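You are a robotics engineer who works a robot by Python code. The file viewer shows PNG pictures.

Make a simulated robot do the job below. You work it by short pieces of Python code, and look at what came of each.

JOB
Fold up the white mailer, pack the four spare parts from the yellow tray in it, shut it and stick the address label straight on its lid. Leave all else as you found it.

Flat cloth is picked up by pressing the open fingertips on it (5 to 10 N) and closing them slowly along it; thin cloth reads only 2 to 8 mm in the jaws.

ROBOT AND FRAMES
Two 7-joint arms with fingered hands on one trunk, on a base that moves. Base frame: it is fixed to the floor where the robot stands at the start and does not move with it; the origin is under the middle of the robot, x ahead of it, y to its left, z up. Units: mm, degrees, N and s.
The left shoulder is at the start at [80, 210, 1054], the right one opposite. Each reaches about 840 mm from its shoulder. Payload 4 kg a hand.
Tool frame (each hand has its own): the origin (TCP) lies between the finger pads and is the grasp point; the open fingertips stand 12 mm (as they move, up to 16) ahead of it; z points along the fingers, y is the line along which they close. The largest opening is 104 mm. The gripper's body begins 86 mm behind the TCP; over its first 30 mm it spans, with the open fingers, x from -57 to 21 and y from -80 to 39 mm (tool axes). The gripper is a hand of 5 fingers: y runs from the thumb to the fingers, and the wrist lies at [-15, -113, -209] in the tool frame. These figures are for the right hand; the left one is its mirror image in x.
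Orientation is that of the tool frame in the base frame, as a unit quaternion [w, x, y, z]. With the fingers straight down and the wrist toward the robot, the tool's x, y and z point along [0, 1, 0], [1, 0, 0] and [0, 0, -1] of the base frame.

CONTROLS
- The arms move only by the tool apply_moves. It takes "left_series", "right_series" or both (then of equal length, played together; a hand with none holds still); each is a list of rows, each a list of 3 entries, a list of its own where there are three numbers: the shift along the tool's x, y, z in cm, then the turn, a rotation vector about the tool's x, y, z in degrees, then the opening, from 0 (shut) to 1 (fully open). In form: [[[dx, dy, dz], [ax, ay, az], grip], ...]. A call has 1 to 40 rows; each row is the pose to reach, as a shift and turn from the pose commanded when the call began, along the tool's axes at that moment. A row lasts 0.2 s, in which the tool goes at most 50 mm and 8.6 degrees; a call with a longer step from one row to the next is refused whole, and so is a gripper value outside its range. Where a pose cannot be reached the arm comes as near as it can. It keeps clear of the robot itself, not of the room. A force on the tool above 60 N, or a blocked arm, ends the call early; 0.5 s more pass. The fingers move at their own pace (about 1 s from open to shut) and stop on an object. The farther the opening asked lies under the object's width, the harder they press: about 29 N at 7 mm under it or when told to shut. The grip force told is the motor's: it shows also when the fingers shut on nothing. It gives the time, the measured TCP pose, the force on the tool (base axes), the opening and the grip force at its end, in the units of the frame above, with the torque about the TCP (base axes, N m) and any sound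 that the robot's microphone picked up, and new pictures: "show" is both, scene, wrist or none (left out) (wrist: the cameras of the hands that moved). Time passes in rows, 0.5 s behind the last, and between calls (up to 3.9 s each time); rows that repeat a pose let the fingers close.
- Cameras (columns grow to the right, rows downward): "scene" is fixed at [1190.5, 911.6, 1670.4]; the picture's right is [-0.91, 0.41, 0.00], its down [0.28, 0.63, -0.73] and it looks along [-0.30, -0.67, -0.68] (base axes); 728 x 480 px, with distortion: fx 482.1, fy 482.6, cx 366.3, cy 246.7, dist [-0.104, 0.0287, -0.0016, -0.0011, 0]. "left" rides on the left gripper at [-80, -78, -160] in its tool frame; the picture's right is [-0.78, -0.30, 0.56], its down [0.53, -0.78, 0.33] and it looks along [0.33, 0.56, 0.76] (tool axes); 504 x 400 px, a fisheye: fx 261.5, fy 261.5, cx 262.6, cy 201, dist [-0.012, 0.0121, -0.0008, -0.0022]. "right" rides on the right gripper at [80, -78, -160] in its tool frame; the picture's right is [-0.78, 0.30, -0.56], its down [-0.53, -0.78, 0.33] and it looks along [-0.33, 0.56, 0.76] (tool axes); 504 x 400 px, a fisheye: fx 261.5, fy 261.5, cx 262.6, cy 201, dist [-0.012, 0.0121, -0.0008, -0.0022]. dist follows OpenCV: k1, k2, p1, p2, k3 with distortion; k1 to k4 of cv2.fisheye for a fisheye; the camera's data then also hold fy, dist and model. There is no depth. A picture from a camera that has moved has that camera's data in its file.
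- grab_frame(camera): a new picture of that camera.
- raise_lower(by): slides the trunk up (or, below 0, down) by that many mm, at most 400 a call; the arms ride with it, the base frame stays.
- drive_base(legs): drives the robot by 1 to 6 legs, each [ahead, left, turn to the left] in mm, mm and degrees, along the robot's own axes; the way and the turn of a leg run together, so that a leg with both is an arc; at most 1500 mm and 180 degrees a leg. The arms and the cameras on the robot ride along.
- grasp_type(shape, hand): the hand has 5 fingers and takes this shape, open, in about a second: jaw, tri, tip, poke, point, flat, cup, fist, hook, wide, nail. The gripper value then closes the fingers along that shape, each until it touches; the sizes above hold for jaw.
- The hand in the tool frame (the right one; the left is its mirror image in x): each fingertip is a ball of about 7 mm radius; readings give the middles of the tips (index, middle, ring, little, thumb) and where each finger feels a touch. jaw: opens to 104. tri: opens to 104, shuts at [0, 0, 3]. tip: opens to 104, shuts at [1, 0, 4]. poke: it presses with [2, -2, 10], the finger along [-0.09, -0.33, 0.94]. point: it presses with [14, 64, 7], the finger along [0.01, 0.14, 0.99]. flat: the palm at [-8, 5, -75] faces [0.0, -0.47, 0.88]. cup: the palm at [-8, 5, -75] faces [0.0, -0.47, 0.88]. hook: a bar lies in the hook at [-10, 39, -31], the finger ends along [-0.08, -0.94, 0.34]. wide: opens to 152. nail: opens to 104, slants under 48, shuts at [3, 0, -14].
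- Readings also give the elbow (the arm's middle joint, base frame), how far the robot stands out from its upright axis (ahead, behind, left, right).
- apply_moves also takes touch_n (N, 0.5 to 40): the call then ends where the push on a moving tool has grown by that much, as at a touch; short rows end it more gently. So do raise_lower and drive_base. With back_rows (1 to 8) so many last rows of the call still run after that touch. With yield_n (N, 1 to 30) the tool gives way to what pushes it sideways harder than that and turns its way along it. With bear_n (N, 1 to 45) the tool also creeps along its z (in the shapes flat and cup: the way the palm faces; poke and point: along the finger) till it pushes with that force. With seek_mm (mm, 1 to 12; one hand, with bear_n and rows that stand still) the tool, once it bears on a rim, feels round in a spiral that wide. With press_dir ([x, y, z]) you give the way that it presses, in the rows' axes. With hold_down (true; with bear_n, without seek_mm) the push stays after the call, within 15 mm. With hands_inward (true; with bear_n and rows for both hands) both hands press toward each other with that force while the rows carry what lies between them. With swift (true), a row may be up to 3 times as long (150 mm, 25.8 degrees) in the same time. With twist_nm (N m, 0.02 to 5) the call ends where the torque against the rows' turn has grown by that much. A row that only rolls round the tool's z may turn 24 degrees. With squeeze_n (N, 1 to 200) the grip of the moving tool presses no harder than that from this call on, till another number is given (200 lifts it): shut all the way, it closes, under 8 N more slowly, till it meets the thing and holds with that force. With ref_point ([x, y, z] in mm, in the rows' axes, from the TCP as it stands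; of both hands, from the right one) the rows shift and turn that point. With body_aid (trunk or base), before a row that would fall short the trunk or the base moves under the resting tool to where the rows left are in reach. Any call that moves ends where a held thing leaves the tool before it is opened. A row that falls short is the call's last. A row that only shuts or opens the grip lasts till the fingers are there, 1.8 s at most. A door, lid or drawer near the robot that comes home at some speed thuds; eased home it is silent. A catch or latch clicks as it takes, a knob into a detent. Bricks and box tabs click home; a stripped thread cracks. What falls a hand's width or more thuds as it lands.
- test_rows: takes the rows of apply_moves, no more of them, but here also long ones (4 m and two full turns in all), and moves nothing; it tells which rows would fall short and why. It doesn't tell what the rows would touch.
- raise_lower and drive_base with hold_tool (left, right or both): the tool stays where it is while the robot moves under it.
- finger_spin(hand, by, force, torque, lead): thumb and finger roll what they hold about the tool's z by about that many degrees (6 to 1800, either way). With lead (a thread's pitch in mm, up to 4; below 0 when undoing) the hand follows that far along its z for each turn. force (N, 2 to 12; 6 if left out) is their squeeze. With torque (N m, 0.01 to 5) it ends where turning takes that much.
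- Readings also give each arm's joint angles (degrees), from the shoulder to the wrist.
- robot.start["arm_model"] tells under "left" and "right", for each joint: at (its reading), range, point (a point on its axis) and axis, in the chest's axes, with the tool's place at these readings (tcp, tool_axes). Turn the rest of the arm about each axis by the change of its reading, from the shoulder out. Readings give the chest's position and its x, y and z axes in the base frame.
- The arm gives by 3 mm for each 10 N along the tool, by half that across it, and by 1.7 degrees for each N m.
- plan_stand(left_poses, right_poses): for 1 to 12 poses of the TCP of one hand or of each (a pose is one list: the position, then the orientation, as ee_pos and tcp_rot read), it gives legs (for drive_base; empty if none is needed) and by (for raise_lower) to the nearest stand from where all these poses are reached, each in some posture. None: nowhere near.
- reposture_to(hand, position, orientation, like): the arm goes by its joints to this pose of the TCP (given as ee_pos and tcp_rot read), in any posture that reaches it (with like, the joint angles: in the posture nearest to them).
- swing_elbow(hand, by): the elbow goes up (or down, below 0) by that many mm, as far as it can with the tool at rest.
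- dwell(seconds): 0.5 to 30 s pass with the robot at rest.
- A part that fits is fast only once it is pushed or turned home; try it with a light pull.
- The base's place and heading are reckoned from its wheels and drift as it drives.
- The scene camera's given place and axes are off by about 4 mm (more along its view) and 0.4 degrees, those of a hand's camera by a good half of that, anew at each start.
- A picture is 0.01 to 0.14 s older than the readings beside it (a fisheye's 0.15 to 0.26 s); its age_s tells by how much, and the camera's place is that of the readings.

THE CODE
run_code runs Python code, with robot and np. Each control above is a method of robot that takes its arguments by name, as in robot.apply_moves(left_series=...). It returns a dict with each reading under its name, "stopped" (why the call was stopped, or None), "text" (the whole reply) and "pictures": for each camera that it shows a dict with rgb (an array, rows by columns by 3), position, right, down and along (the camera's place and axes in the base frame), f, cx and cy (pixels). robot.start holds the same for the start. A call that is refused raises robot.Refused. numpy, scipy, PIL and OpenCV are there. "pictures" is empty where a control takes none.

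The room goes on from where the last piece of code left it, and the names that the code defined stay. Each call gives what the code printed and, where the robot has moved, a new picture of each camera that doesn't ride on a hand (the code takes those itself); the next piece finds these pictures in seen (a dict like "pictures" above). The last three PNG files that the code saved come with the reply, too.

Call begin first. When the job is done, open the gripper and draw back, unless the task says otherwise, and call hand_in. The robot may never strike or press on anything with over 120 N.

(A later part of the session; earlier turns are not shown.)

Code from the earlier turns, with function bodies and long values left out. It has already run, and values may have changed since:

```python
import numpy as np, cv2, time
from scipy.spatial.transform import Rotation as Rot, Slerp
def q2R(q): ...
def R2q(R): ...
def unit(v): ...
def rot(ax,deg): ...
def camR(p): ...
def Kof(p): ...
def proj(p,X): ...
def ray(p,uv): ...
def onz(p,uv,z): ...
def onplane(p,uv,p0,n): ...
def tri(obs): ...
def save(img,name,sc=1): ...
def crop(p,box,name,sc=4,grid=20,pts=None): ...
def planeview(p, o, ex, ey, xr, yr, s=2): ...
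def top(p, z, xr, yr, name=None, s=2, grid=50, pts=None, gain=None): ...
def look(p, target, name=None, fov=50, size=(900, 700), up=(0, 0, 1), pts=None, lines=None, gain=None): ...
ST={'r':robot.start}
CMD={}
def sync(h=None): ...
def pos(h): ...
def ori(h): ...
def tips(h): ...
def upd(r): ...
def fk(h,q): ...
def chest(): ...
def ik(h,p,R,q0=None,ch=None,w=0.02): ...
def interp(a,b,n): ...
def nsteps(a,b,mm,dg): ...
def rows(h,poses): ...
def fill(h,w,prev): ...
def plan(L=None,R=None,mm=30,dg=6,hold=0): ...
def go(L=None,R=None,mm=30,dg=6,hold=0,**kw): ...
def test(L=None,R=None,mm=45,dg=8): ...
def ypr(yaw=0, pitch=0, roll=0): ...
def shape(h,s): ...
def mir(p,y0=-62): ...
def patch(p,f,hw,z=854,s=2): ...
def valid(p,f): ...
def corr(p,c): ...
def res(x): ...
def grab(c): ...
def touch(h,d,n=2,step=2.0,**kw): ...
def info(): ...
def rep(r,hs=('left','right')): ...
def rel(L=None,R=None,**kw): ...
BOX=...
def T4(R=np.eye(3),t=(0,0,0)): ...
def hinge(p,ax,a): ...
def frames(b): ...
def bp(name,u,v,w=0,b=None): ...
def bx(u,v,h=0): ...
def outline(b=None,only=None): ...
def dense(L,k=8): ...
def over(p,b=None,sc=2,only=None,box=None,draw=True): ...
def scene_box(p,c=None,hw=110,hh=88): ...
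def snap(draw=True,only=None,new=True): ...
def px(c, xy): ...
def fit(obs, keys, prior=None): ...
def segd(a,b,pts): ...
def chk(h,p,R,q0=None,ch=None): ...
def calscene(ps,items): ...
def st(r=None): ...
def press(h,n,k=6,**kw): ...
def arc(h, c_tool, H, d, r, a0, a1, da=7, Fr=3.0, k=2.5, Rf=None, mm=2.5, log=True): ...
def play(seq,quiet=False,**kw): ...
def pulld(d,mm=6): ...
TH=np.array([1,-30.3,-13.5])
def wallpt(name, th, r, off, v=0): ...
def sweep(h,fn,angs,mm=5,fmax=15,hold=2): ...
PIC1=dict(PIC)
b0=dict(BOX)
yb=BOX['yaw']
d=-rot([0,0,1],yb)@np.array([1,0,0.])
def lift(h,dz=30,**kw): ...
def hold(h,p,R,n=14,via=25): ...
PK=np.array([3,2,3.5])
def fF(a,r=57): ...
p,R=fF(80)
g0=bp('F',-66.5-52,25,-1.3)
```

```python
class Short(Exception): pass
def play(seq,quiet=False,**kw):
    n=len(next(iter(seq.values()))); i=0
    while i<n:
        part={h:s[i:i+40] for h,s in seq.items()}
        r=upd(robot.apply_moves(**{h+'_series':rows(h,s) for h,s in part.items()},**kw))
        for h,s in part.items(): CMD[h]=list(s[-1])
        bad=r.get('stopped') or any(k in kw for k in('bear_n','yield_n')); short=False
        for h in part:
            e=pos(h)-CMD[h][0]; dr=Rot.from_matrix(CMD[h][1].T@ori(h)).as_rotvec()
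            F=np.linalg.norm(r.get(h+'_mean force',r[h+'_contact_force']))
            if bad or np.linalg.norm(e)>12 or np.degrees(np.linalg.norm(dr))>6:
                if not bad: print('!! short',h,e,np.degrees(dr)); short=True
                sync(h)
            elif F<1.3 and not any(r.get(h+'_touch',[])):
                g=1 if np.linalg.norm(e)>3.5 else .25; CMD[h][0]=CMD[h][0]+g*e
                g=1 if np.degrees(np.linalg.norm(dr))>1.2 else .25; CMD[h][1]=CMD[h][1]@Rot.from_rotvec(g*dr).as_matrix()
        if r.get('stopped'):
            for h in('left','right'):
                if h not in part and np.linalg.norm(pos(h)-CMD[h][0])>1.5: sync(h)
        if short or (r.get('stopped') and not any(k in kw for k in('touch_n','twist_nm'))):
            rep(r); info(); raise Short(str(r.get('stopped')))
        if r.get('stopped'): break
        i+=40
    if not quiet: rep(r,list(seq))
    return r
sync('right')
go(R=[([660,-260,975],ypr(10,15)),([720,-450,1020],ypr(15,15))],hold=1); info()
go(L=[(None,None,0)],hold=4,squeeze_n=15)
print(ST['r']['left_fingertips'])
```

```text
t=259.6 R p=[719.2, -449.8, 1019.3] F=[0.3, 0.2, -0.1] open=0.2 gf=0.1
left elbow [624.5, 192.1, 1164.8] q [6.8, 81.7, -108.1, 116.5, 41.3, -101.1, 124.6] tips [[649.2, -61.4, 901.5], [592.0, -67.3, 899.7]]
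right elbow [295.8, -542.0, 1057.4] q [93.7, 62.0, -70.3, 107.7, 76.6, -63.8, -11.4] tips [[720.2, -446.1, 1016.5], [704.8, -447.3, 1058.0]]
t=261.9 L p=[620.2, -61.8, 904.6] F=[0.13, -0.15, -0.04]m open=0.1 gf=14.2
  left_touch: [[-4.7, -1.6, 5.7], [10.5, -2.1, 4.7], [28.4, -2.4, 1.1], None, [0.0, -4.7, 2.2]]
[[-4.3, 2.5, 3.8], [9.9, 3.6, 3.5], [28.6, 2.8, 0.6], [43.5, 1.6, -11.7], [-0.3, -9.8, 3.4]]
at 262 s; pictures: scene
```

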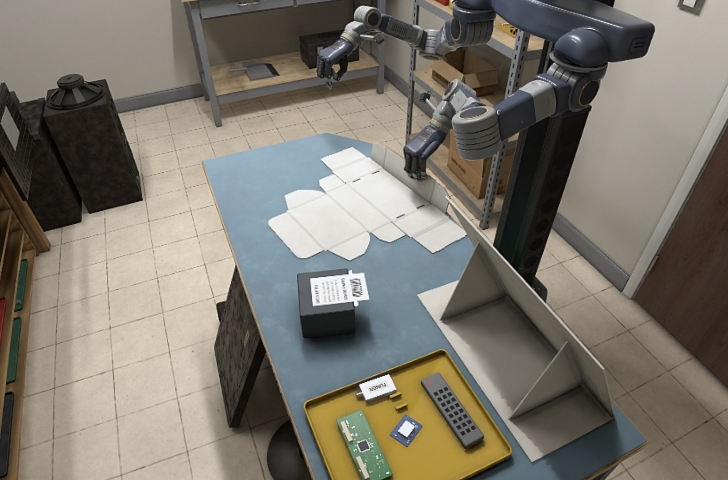

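```python
def carry(h,x,y,yaw,dz=0,mm=12,dg=3,**kw):
    M0=T4(rot([0,0,1],BOX['yaw']),[BOX['x'],BOX['y'],0]); Hh=np.linalg.inv(M0)@T4(CMD[h][1],CMD[h][0])
    a=np.array([BOX['x'],BOX['y'],BOX['yaw'],0.]); b=np.array([x,y,yaw,dz],float)
    n=int(max(np.linalg.norm((b-a)[[0,1,3]])/mm,abs(b[2]-a[2])/dg,1)+1); seq=[]
    for s_ in np.linspace(0,1,n+1)[1:]:
        c=a+(b-a)*s_; M=T4(rot([0,0,1],c[2]),[c[0],c[1],c[3]])@Hh; seq.append([M[:3,3],M[:3,:3],CMD[h][2]])
    r=play({h:seq+[seq[-1]]*2},**kw); BOX.update(x=x,y=y,yaw=yaw); return r
carry('left',750,-120,-35,dz=1); info()
carry('left',800,-185,-90); info()
snap()
```

```text
t=265.8 L p=[709.0, -59.4, 906.5] F=[0.17, 0.35, -0.28]m open=0.1 gf=15.6
  left_touch: [[-6.7, 0.9, 4.7], [8.5, -3.1, 2.2], None, None, [2.2, -4.4, 2.8]]
left elbow [584.0, 293.8, 1244.1] q [27.9, 95.4, -116.1, 108.6, 43.1, -41.8, 72.9] tips [[710.3, -67.6, 902.7], [702.0, -54.0, 902.3]]
right elbow [293.4, -538.1, 1057.6] q [93.7, 61.9, -70.3, 107.6, 76.5, -63.7, -11.5] tips [[721.3, -445.7, 1016.3], [705.9, -446.9, 1057.8]]
t=270.3 L p=[824.7, -115.4, 905.1] F=[0.35, 0.18, -0.31]m open=0.1 gf=14.8
  left_touch: [[-6.7, 1.3, 3.6], [10.0, -3.5, 2.2], None, None, [3.0, -4.0, 2.2]]
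left elbow [619.9, 209.7, 1156.6] q [10.0, 81.3, -94.7, 48.2, 122.6, -58.7, -64.5] tips [[818.6, -120.7, 900.2], [827.0, -106.1, 901.2]]
right elbow [296.1, -542.4, 1056.9] q [93.6, 62.5, -69.8, 107.8, 76.9, -64.0, -11.0] tips [[721.2, -445.7, 1016.3], [705.8, -446.9, 1057.8]]
at 270 s; pictures: scene, a.png, b.png, c.png
```

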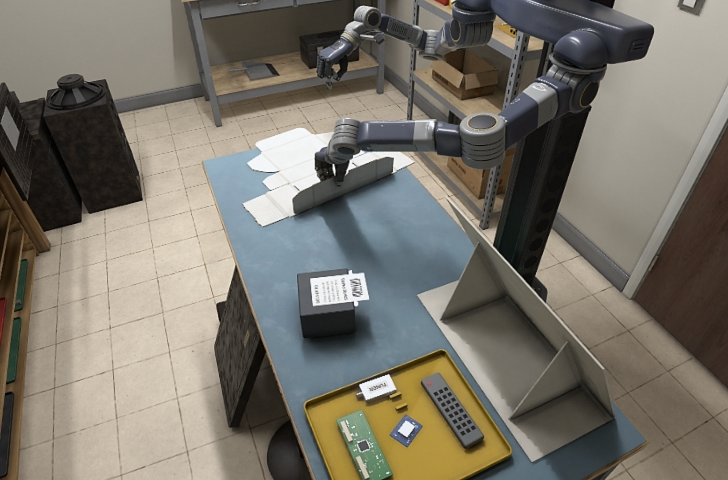

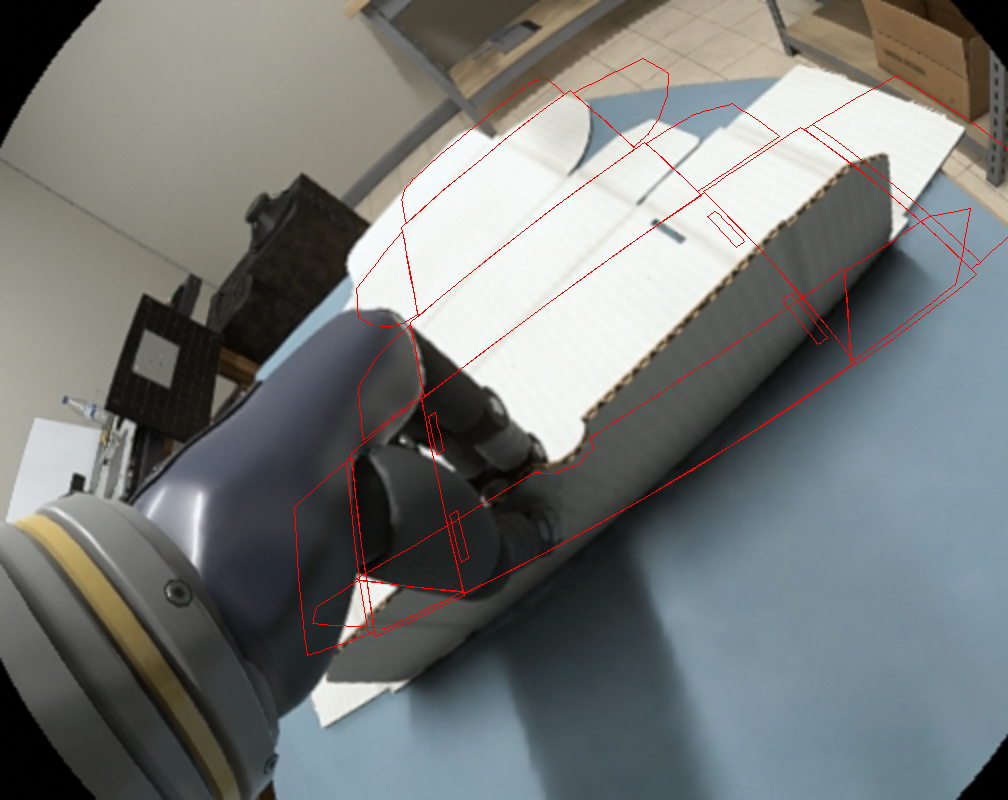

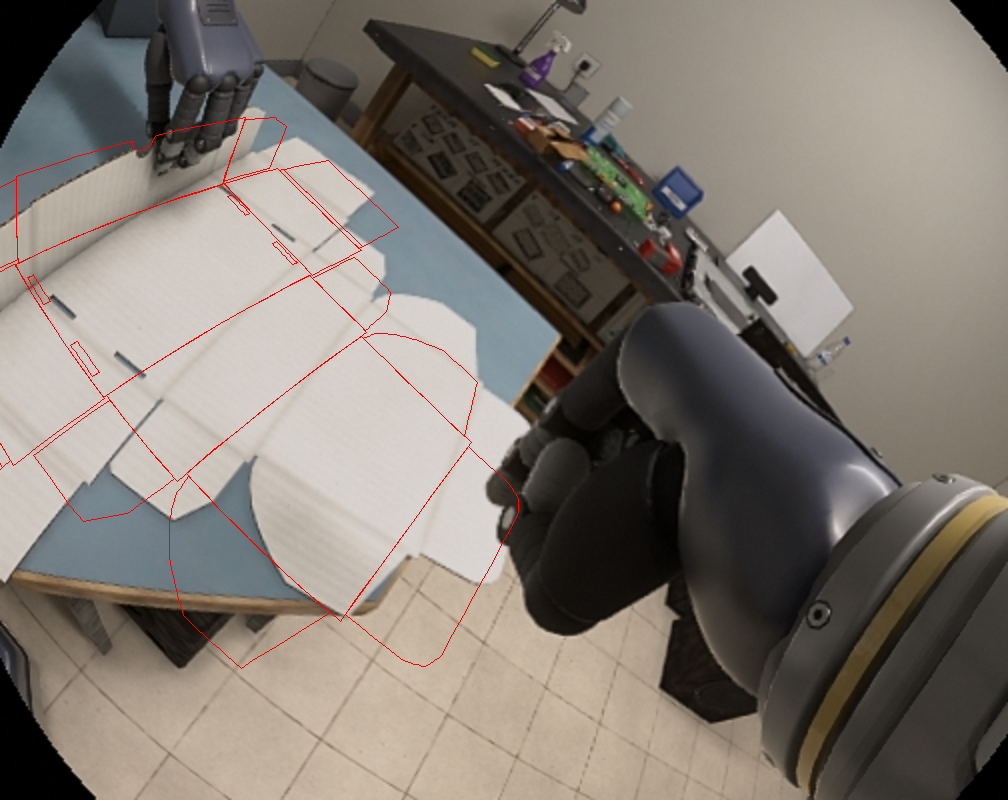

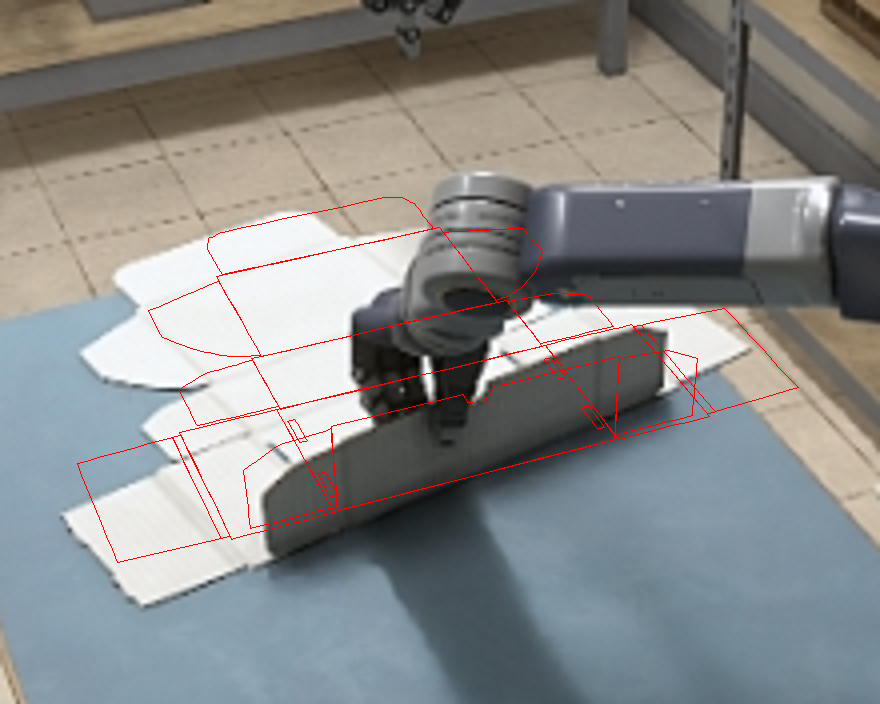

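```python
fit([('base',-35,-101.7,px('right',(64,306))),('base',35,-101.7,px('right',(130,365))),('base',35,101.7,px('right',(283,232))),('base',35,-101.7,px('left',(668,231)))],['x','y','yaw'])
carry('left',795,-190,-91,dz=-1); info()
go(L=[(None,None,.45)],hold=4)
lift('left',70)
snap()
```

```text
{'x': 814.3, 'y': -185.9, 'yaw': -77.2} res [0.3 0.7 0.7 0.6]
t=271.8 L p=[823.2, -123.5, 905.4] F=[2.11, 0.58, 1.98]m open=0.1 gf=14.7
  left_touch: [[-9.9, 1.1, 3.6], [9.1, -4.7, 1.0], None, None, [1.0, -4.5, 2.3]]
left elbow [627.8, 171.0, 1155.1] q [2.5, 81.1, -92.1, 35.0, 126.5, -71.1, -80.6] tips [[812.9, -126.9, 900.7], [825.1, -114.2, 902.5]]
right elbow [296.1, -542.4, 1056.9] q [93.5, 62.7, -69.7, 107.8, 77.0, -64.1, -10.9] tips [[721.3, -445.7, 1016.2], [705.9, -446.9, 1057.7]]
t=274.2 L p=[823.4, -124.4, 904.9] F=[0.48, 0.06, 0.7]m open=46.0 gf=0.2
at 276 s; pictures: scene, a.png, b.png, c.png
```

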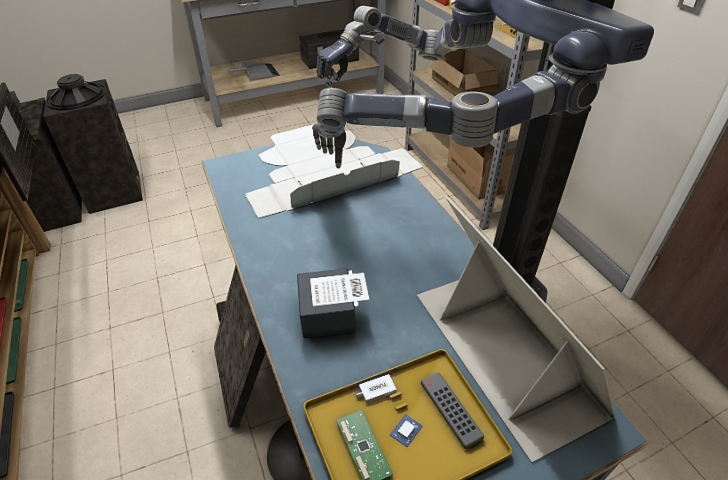

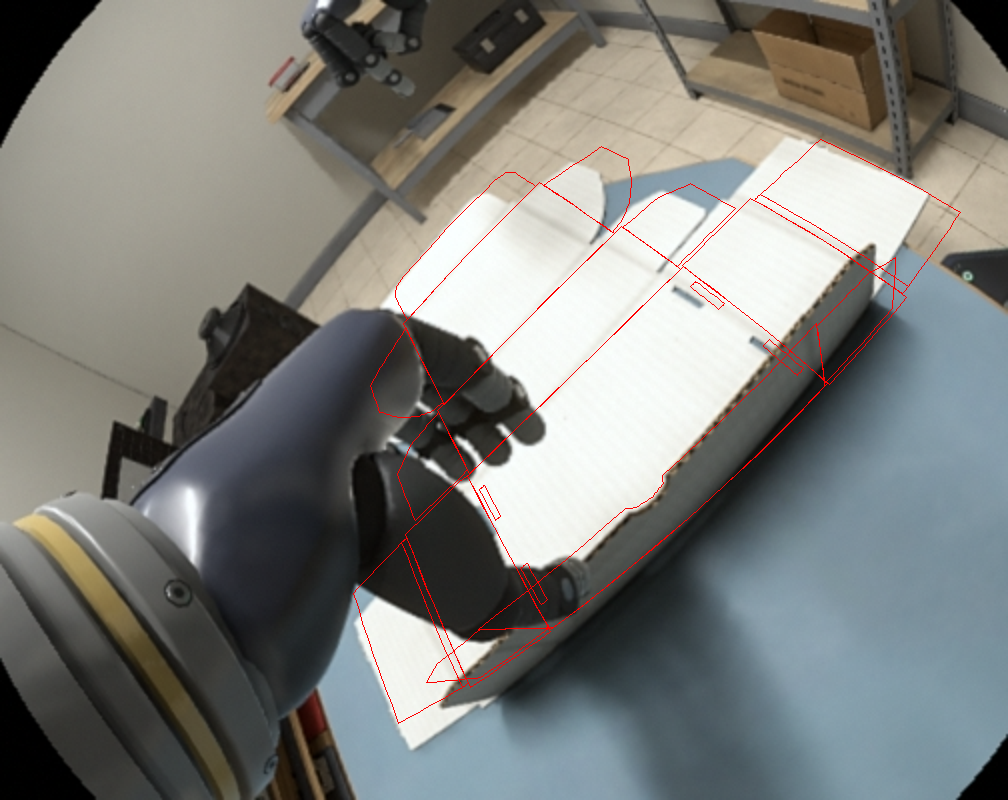

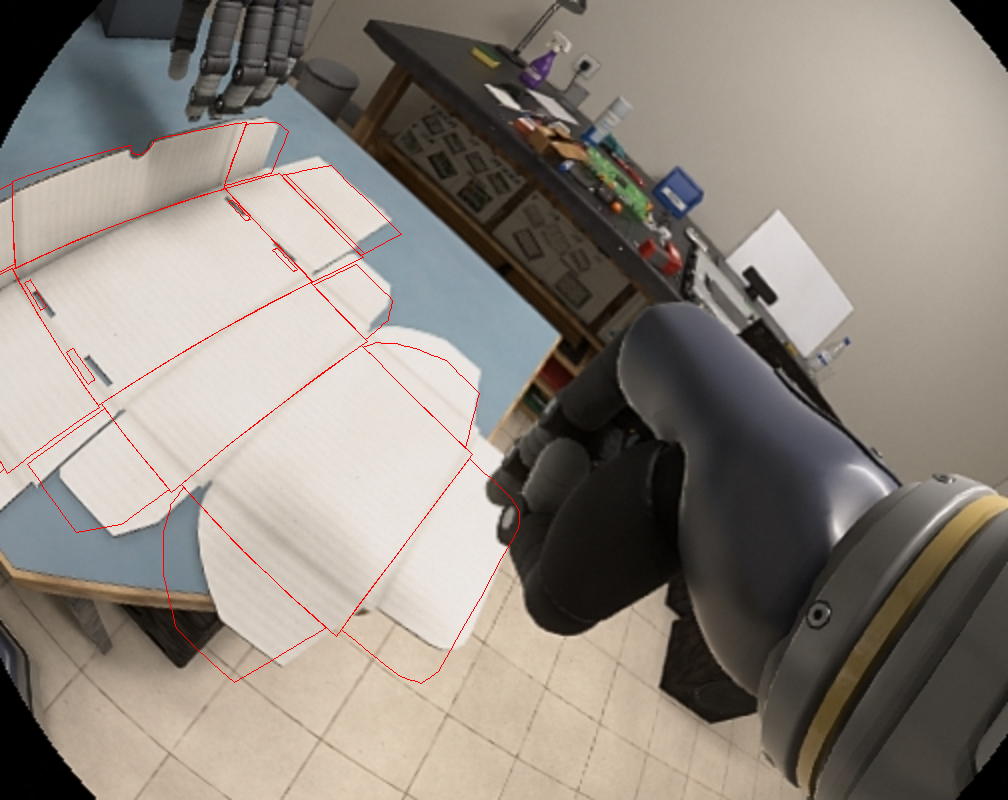

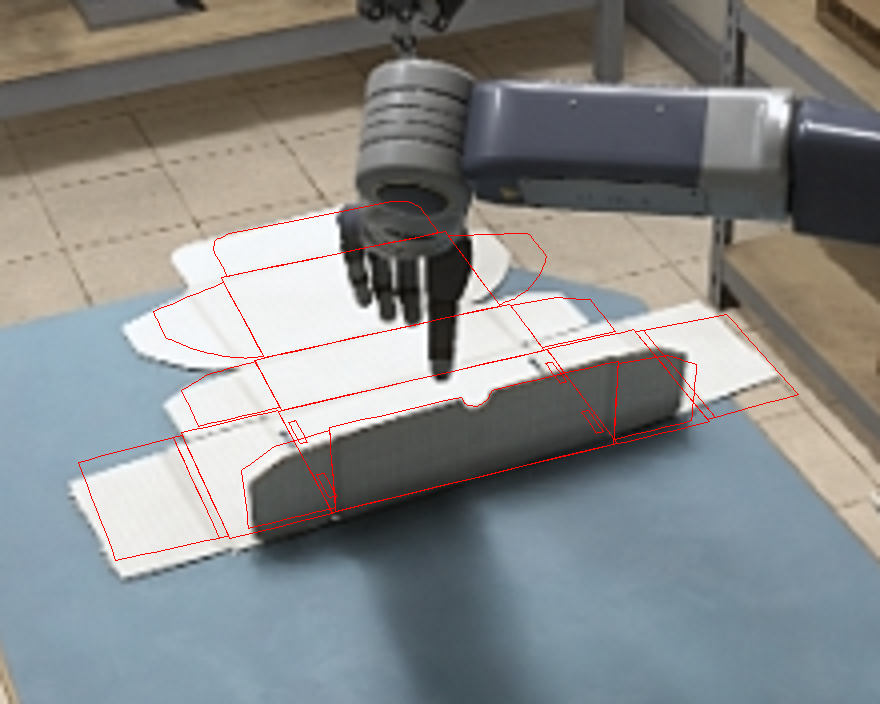

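```python
fit([('base',-35,-101.7,px('right',(43,302))),('base',35,-101.7,px('right',(98,370))),('base',35,101.7,px('right',(286,251))),('base',35,-101.7,px('left',(688,296)))],['x','y','yaw'])
go(L=[([760,-20,1010],ypr(-40,8))],R=[([700,-400,1020],ypr(45,10))],hold=1,quiet=True)
r=upd(robot.drive_base(legs=[[0,-170,0],[40,0,0]])); sync(); rep(r); print(r['robot x, y, heading'],r['chest position'])
info(); snap()
```

```text
{'x': 800.2, 'y': -191.0, 'yaw': -86.0} res [0.5 0.1 0.2 0.5]
t=282.6 L p=[798.5, -189.8, 1010.3] F=[-1.0, 0.8, 0.5] open=46.0 gf=0.2
R p=[740.4, -569.2, 1020.9] F=[0.5, -0.5, 0.9] open=0.2 gf=0.0
[290.6, -240.8, 0.0] [293.5, -242.6, 1200.4]
left elbow [559.3, 90.9, 1005.6] q [29.2, 51.3, -51.6, 105.4, 46.5, -84.4, 6.4] tips [[818.2, -213.7, 1010.6], [775.3, -170.7, 1003.1]]
right elbow [376.8, -727.6, 1076.3] q [85.2, 67.0, -66.9, 99.4, 97.9, -77.1, -37.0] tips [[738.4, -565.6, 1018.0], [729.2, -571.9, 1060.7]]
at 283 s; pictures: scene, a.png, b.png, c.png
```

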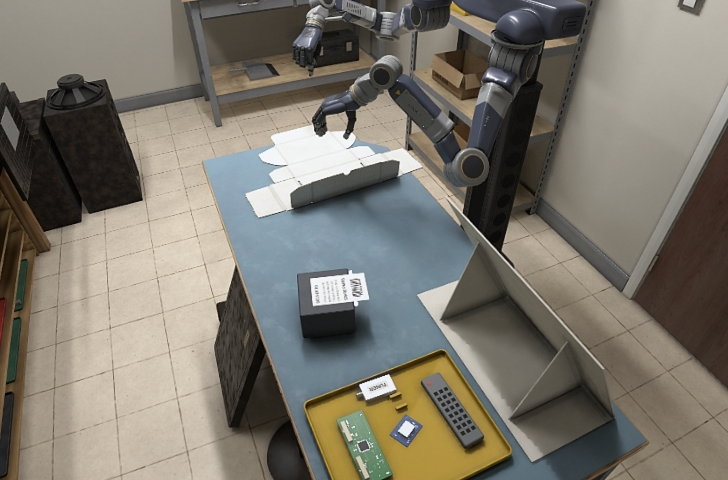

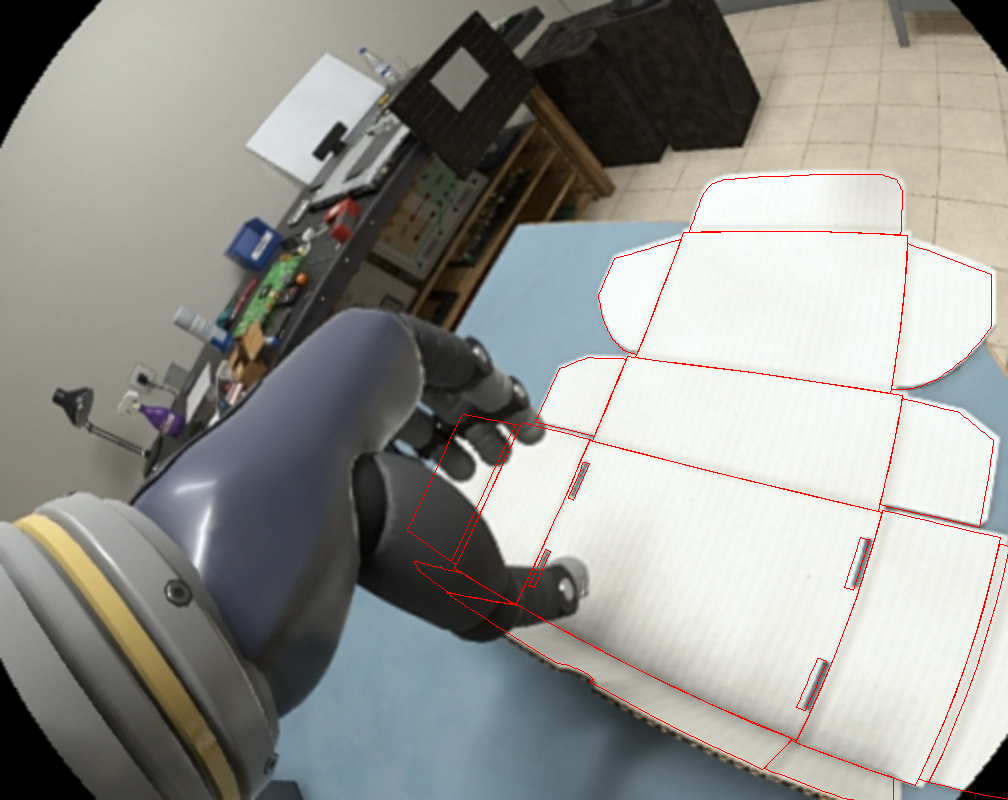

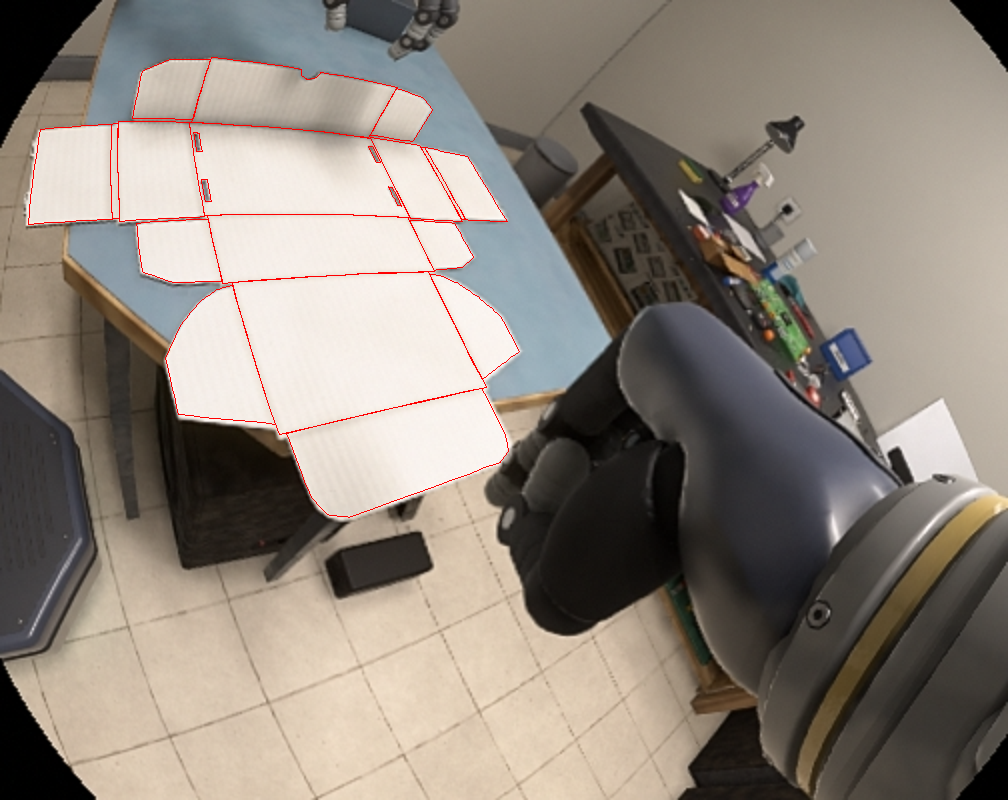

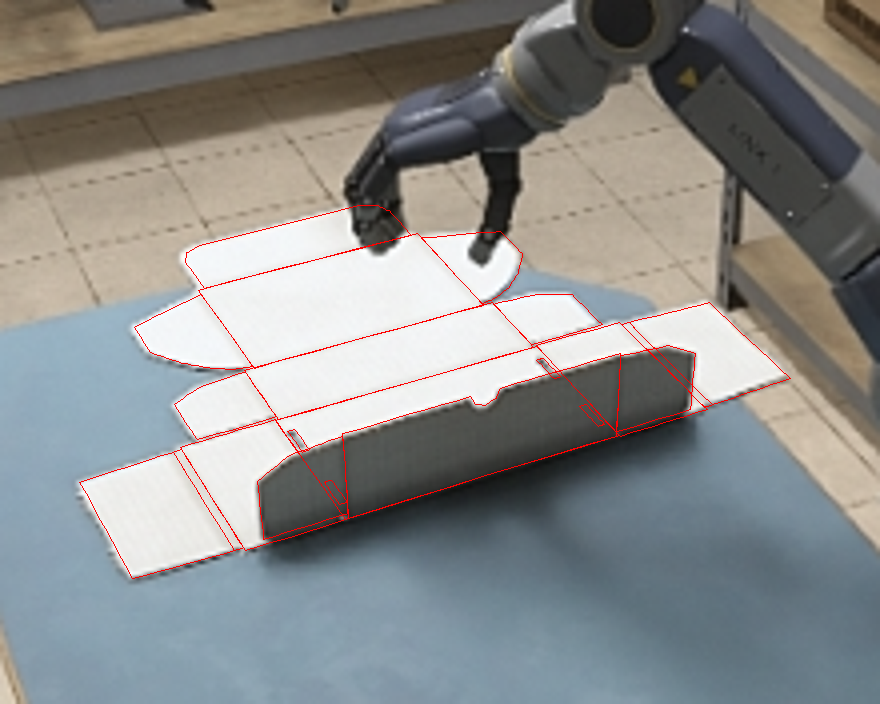

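```python
fit([('base',35,101.7,px('left',(579,480))),('base',35,-101.7,px('left',(861,563))),('base',-35,-101.7,px('left',(818,685))),('base',35,-101.7,px('right',(205,191))),('base',-35,101.7,px('right',(375,154)))],['x','y','yaw'])
BOX.update(F=86)
yb=BOX['yaw']
def fB(a,r=254,off=10.5,v=-45):
    R=ypr(yb+180,np.interp(a,[0,40,90,140],[24,22,12,5])); return (wallpt('B',a,r,off,v)-R@TH,R)
q=None
for a in(0,45,90,115,140): q=chk('right',*fB(a),q0=q)
go(L=[(None,None,1)],R=[(None,None,1)],hold=1,quiet=True); shape('left','poke'); shape('right','nail')
r=upd(robot.swing_elbow(hand='left',by=100)); print(r['left_elbow'])
p0,R=fB(0,off=14); d=rot([0,0,1],yb)@np.array([1,0,0.])
test(R=[(p0+d*35+[0,0,60],R,.45),(p0+d*35,),(p0,),fB(30),fB(60),fB(90),fB(115),fB(140)])
```

```text
{'x': 798.3, 'y': -191.8, 'yaw': -85.8} res [1.2 0.2 1.2 0.3 1. ]
right q [  51.   54.  -67.   49.  109.  -95. -102.] err 0.0 0.0 elbow [ 506. -650. 1018.] wrist [ 804. -669.  987.] board gap 787
right q [ 51.  67. -62.  75. 116. -92. -70.] err 0.0 0.0 elbow [ 529. -675. 1073.] wrist [ 799. -594. 1178.] board gap 787
right q [ 28.  82. -63.  82. 110. -79. -41.] err 0.0 0.0 elbow [ 623. -608. 1147.] wrist [ 784. -392. 1281.] board gap 660
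right q [ 12.  85. -68.  76. 103. -71. -32.] err 0.0 0.0 elbow [ 659. -531. 1164.] wrist [ 775. -274. 1269.] board gap 541
right q [ -4.  82. -75.  65.  96. -63. -31.] err 0.0 0.0 elbow [ 668. -450. 1153.] wrist [ 768. -173. 1212.] board gap 430
[571.4, 165.2, 1095.9]
right hand would fall short: row 21, 22, 23, 24, 25 (row 21: the arm would meet the other arm; short by 5.0 mm and 0.0 degrees; the last pose is in reach with the trunk moved by -250.0 mm; with body_aid the robot looks for a place from which the rows are in reach)
right fingertips at the last pose, as now bent (base frame): [[739.0, 15.0, 1015.0], [753.0, -51.0, 1059.0], [769.0, -53.0, 1067.0], [781.0, -55.0, 1072.0], [748.0, -103.0, 1005.0]]
at 292 s; pictures: scene
```

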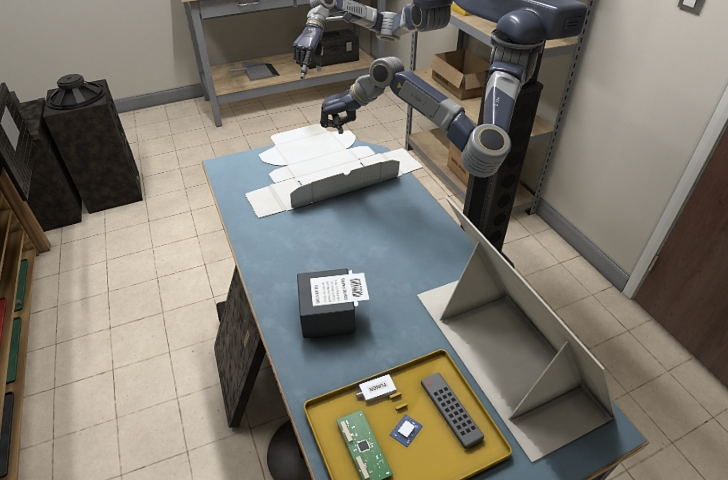

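```python
go(L=[(bx(0,-50,110),ypr(-30,12))],R=[(p0+d*35+[0,0,70],R,.45)],quiet=True)
hold('left',bx(0,-50,9.5),ypr(-30,12),12)
go(R=[(p0+d*35,)],mm=15,hold=2); info()
snap()
```

```text
t=297.9 L p=[746.0, -196.4, 861.6] F=[-1.33, 2.13, 11.01]m open=0.0 gf=0.1
  left_still pressing with: 12
  left_touch: [[-6.5, -6.1, 7.9], None, None, None, None]
t=300.6 R p=[777.9, -515.4, 837.9] F=[0.15, 0.1, -0.06]m open=46.4 gf=0.0
  left_still pressing with: 12
  left_touch: [[-6.3, -1.8, 8.5], None, None, None, None]
left elbow [481.6, 158.1, 996.8] q [54.7, 46.2, -102.7, 111.6, 18.0, -53.7, 36.7] tips [[740.6, -196.2, 860.1], [739.9, -210.6, 901.6]]
right elbow [512.6, -657.1, 1031.0] q [51.3, 57.2, -68.5, 41.7, 111.0, -97.9, -108.2] tips [[775.0, -493.6, 863.6], [779.3, -549.6, 838.7]]
at 301 s; pictures: scene, a.png, b.png, c.png
```

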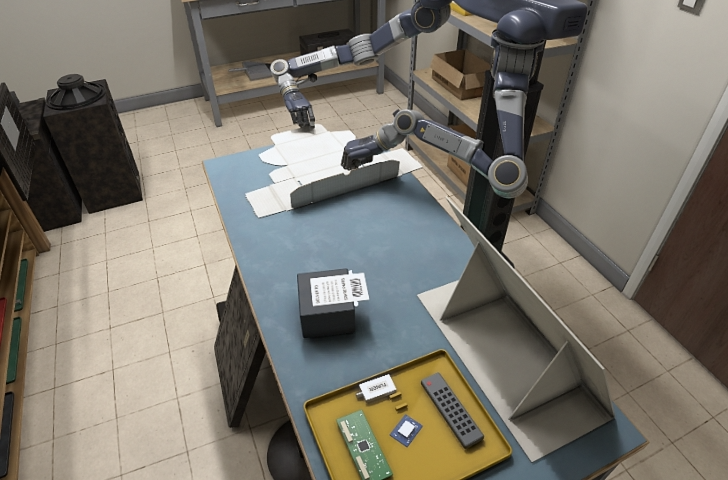

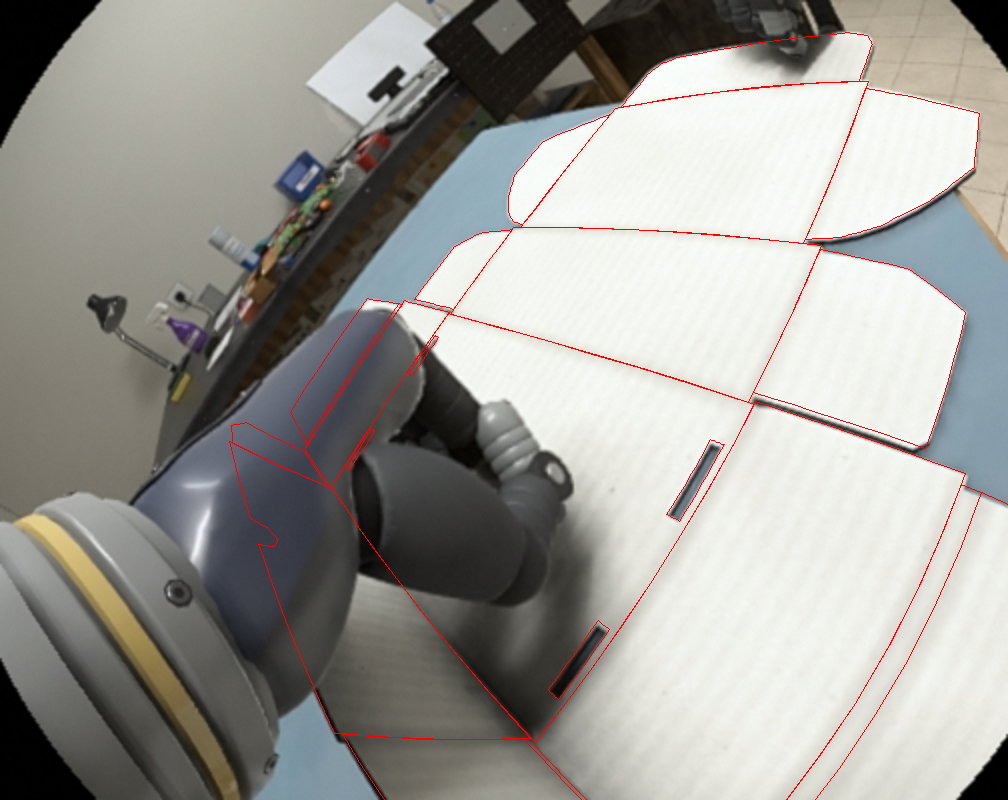

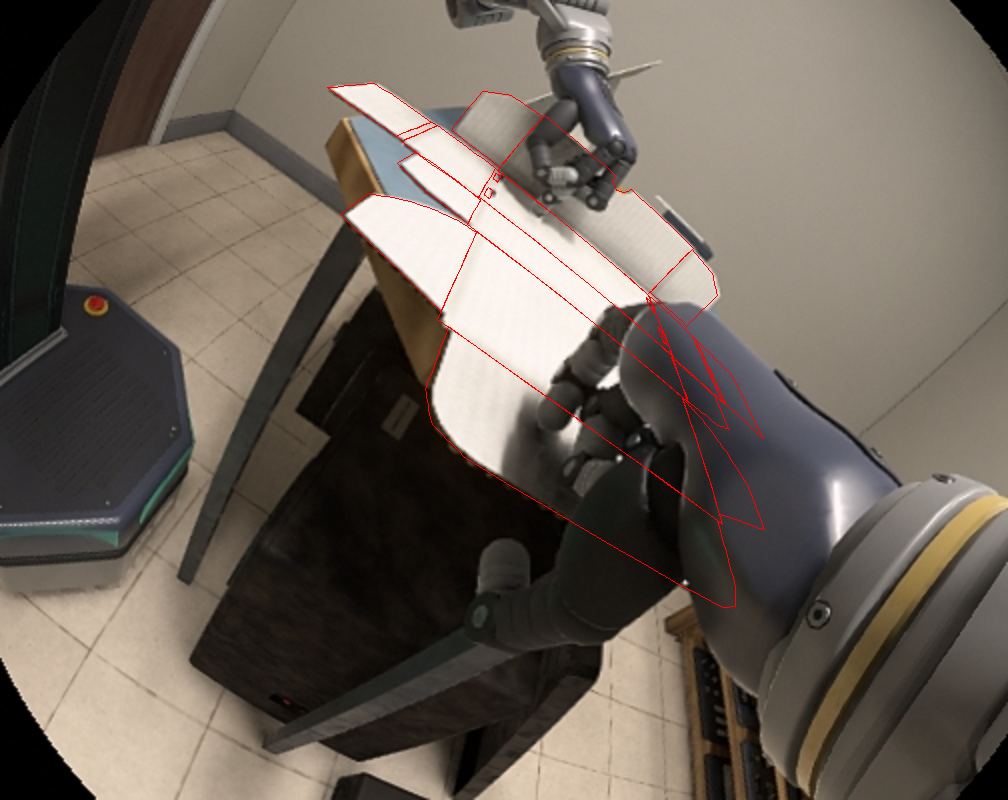

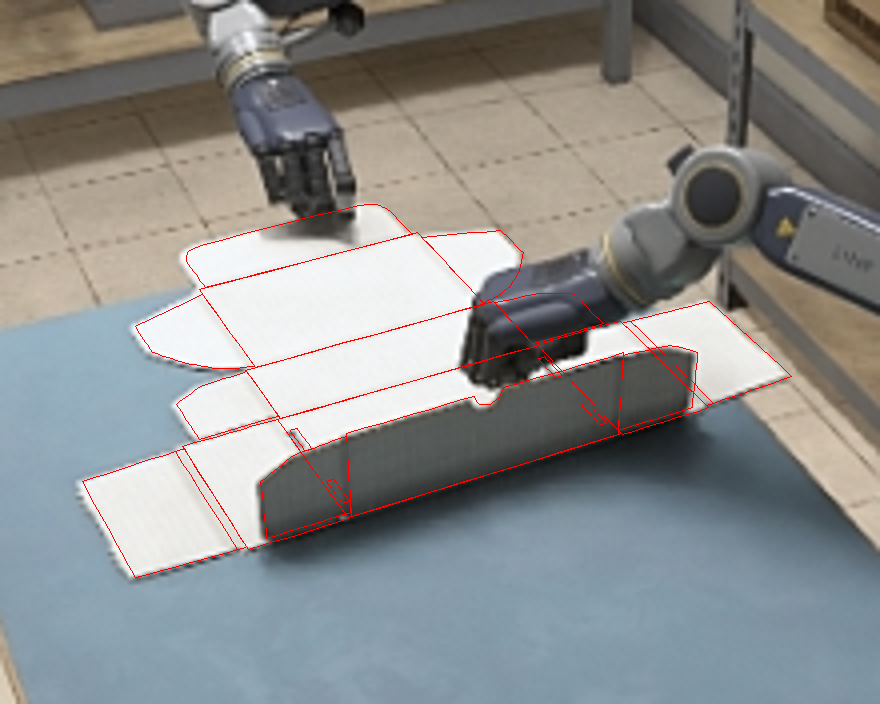

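```python
go(R=[(p0,)],mm=8,hold=1,quiet=True)
sweep('right',fB,[3,10,17,24,31,38,45],mm=10)
BOX.update(B=35,LID=12,T=3); snap()
```

```text
a 3 F [ 0.1  0.2 -0.1] |F| 0.2 e [-0.2  0.1 -0. ] [] | o [-4.6, 2.66, 12.91] 
a 10 F [ 0.3 -0.  -0.5] |F| 0.6 e [-0.7  0.6 -2.1] [(4, [0.6, -27.6, -21.3])] | o [-3.63, 1.14, 11.56] 
a 17 F [ 0.   0.1 -0.7] |F| 0.7 e [ 0.5 -0.8  0.9] [(4, [1.1, -25.6, -20.9])] | o [5.21, -2.09, 13.14] 
a 24 F [ 0.2 -0.1 -1.3] |F| 1.4 e [-0.6 -0.9 -0.2] [(4, [-0.8, -25.8, -18.6])] | o [0.2, -1.5, 12.16] 
a 31 F [ 0.2 -0.1 -1.1] |F| 1.1 e [-0.   0.3  0.2] [(4, [1.4, -26.3, -17.2])] | o [-0.02, -1.42, 12.44] 
a 38 F [-0.4 -0.5 -0.8] |F| 1.0 e [-0.4  0.6  1.2] [(4, [1.1, -24.9, -17.1])] | o [-0.35, -1.13, 12.48] 
a 45 F [ 0.1 -1.  -1.1] |F| 1.5 e [-1.  -0.1  0.5] [(4, [1.5, -24.9, -16.8])] | o [-1.11, -0.88, 11.89]
at 313 s; pictures: scene, a.png, b.png, c.png
```

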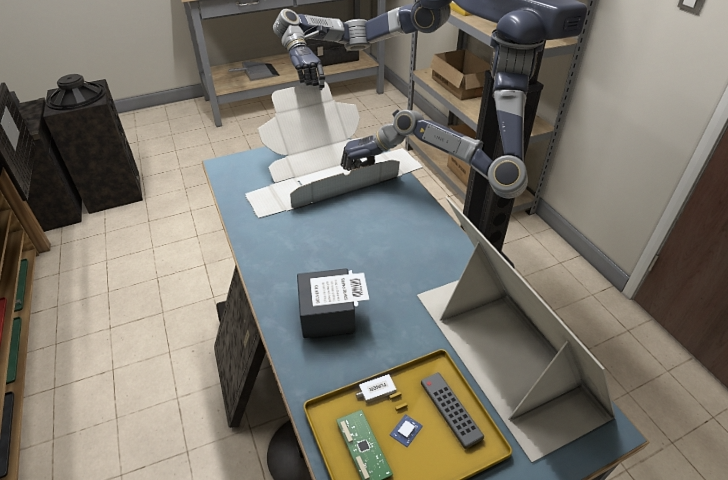

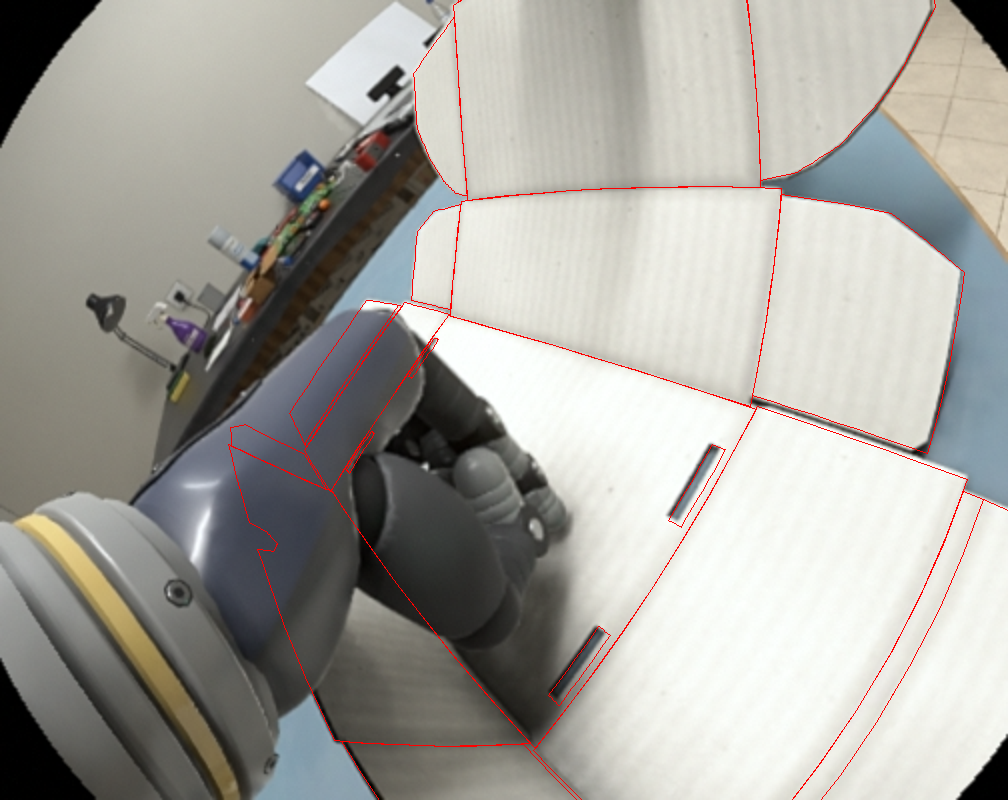

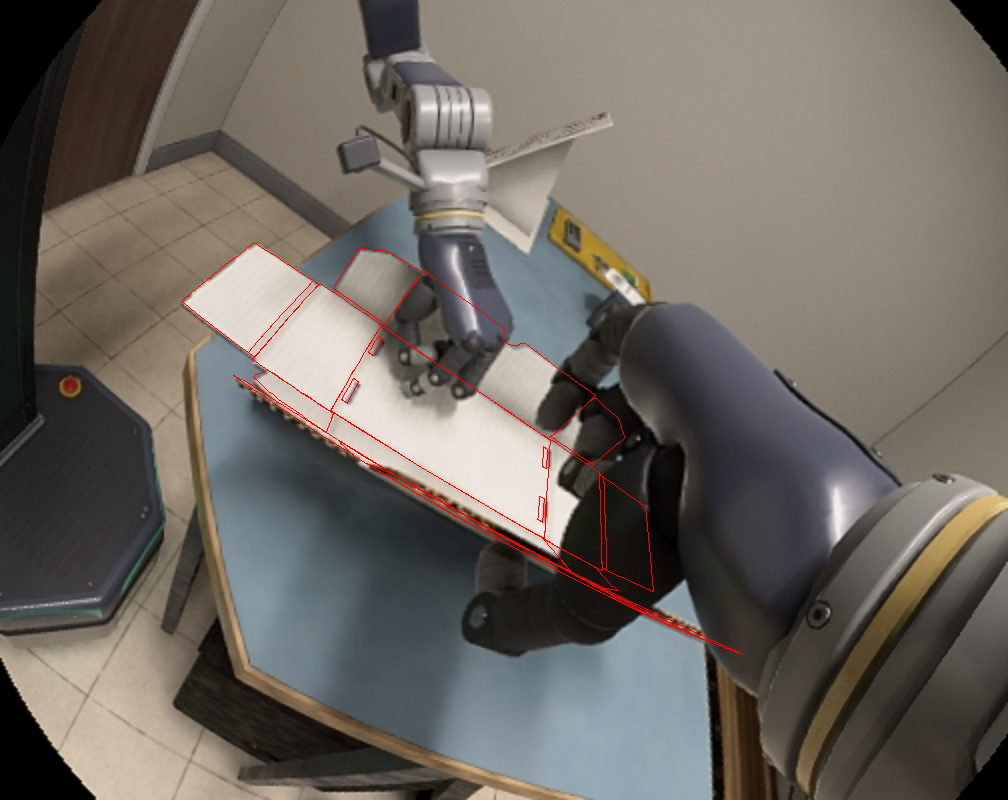

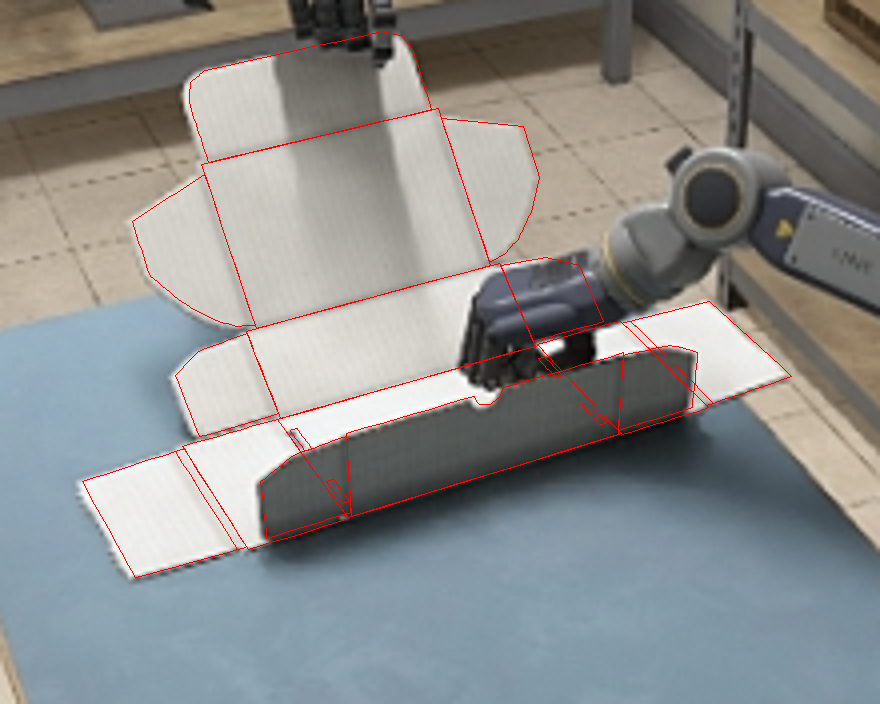

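```python
sweep('right',fB,[53,61,69,77,85,93,100],mm=10)
BOX.update(B=90,LID=12,T=3); snap(); info()
```

```text
a 53 F [-0.1 -0.6 -0.5] |F| 0.8 e [0.1 0.1 0.3] [(4, [1.0, -24.8, -15.8])] | o [0.43, -1.91, 12.07] 
a 61 F [ 0.  -0.7 -0.5] |F| 0.9 e [-1.3 -0.2  0.8] [(4, [1.3, -23.8, -14.4])] | o [-0.91, -1.37, 12.72] 
a 69 F [-0.1 -0.5 -0.5] |F| 0.7 e [-0.3  0.6 -1.5] [(4, [0.8, -23.8, -14.1])] | o [-1.17, -1.05, 12.28] 
a 77 F [-0.6 -1.  -0.7] |F| 1.4 e [ 0.7  0.2 -0.9] [(4, [0.6, -24.5, -13.1])] | o [-0.82, -1.06, 12.02] 
a 85 F [ 0.2 -0.7  0.1] |F| 0.7 e [-0.6  0.7 -1.4] [(4, [0.1, -24.2, -11.7])] | o [-0.81, -1.14, 11.87] 
a 93 F [-0.2 -0.7  0.3] |F| 0.8 e [ 1.2 -0.5 -1.6] [(4, [-1.8, -26.1, -6.8])] | o [0.34, -2.32, 12.76] 
a 100 F [ 0.1 -0.5  0.1] |F| 0.5 e [-0.4 -0.9 -1.4] [(4, [-3.6, -27.1, -6.1])] | o [0.88, -2.34, 12.42] 
left elbow [480.8, 162.0, 992.5] q [54.4, 46.4, -102.1, 111.9, 18.4, -54.1, 36.7] tips [[737.9, -196.0, 860.3], [735.3, -196.7, 900.9]]
right elbow [635.6, -586.2, 1174.5] q [23.1, 86.6, -67.9, 80.9, 111.2, -72.7, -37.1] tips [[750.8, -169.2, 1115.4], [755.9, -230.2, 1103.2]]
at 325 s; pictures: scene, a.png, b.png, c.png
```

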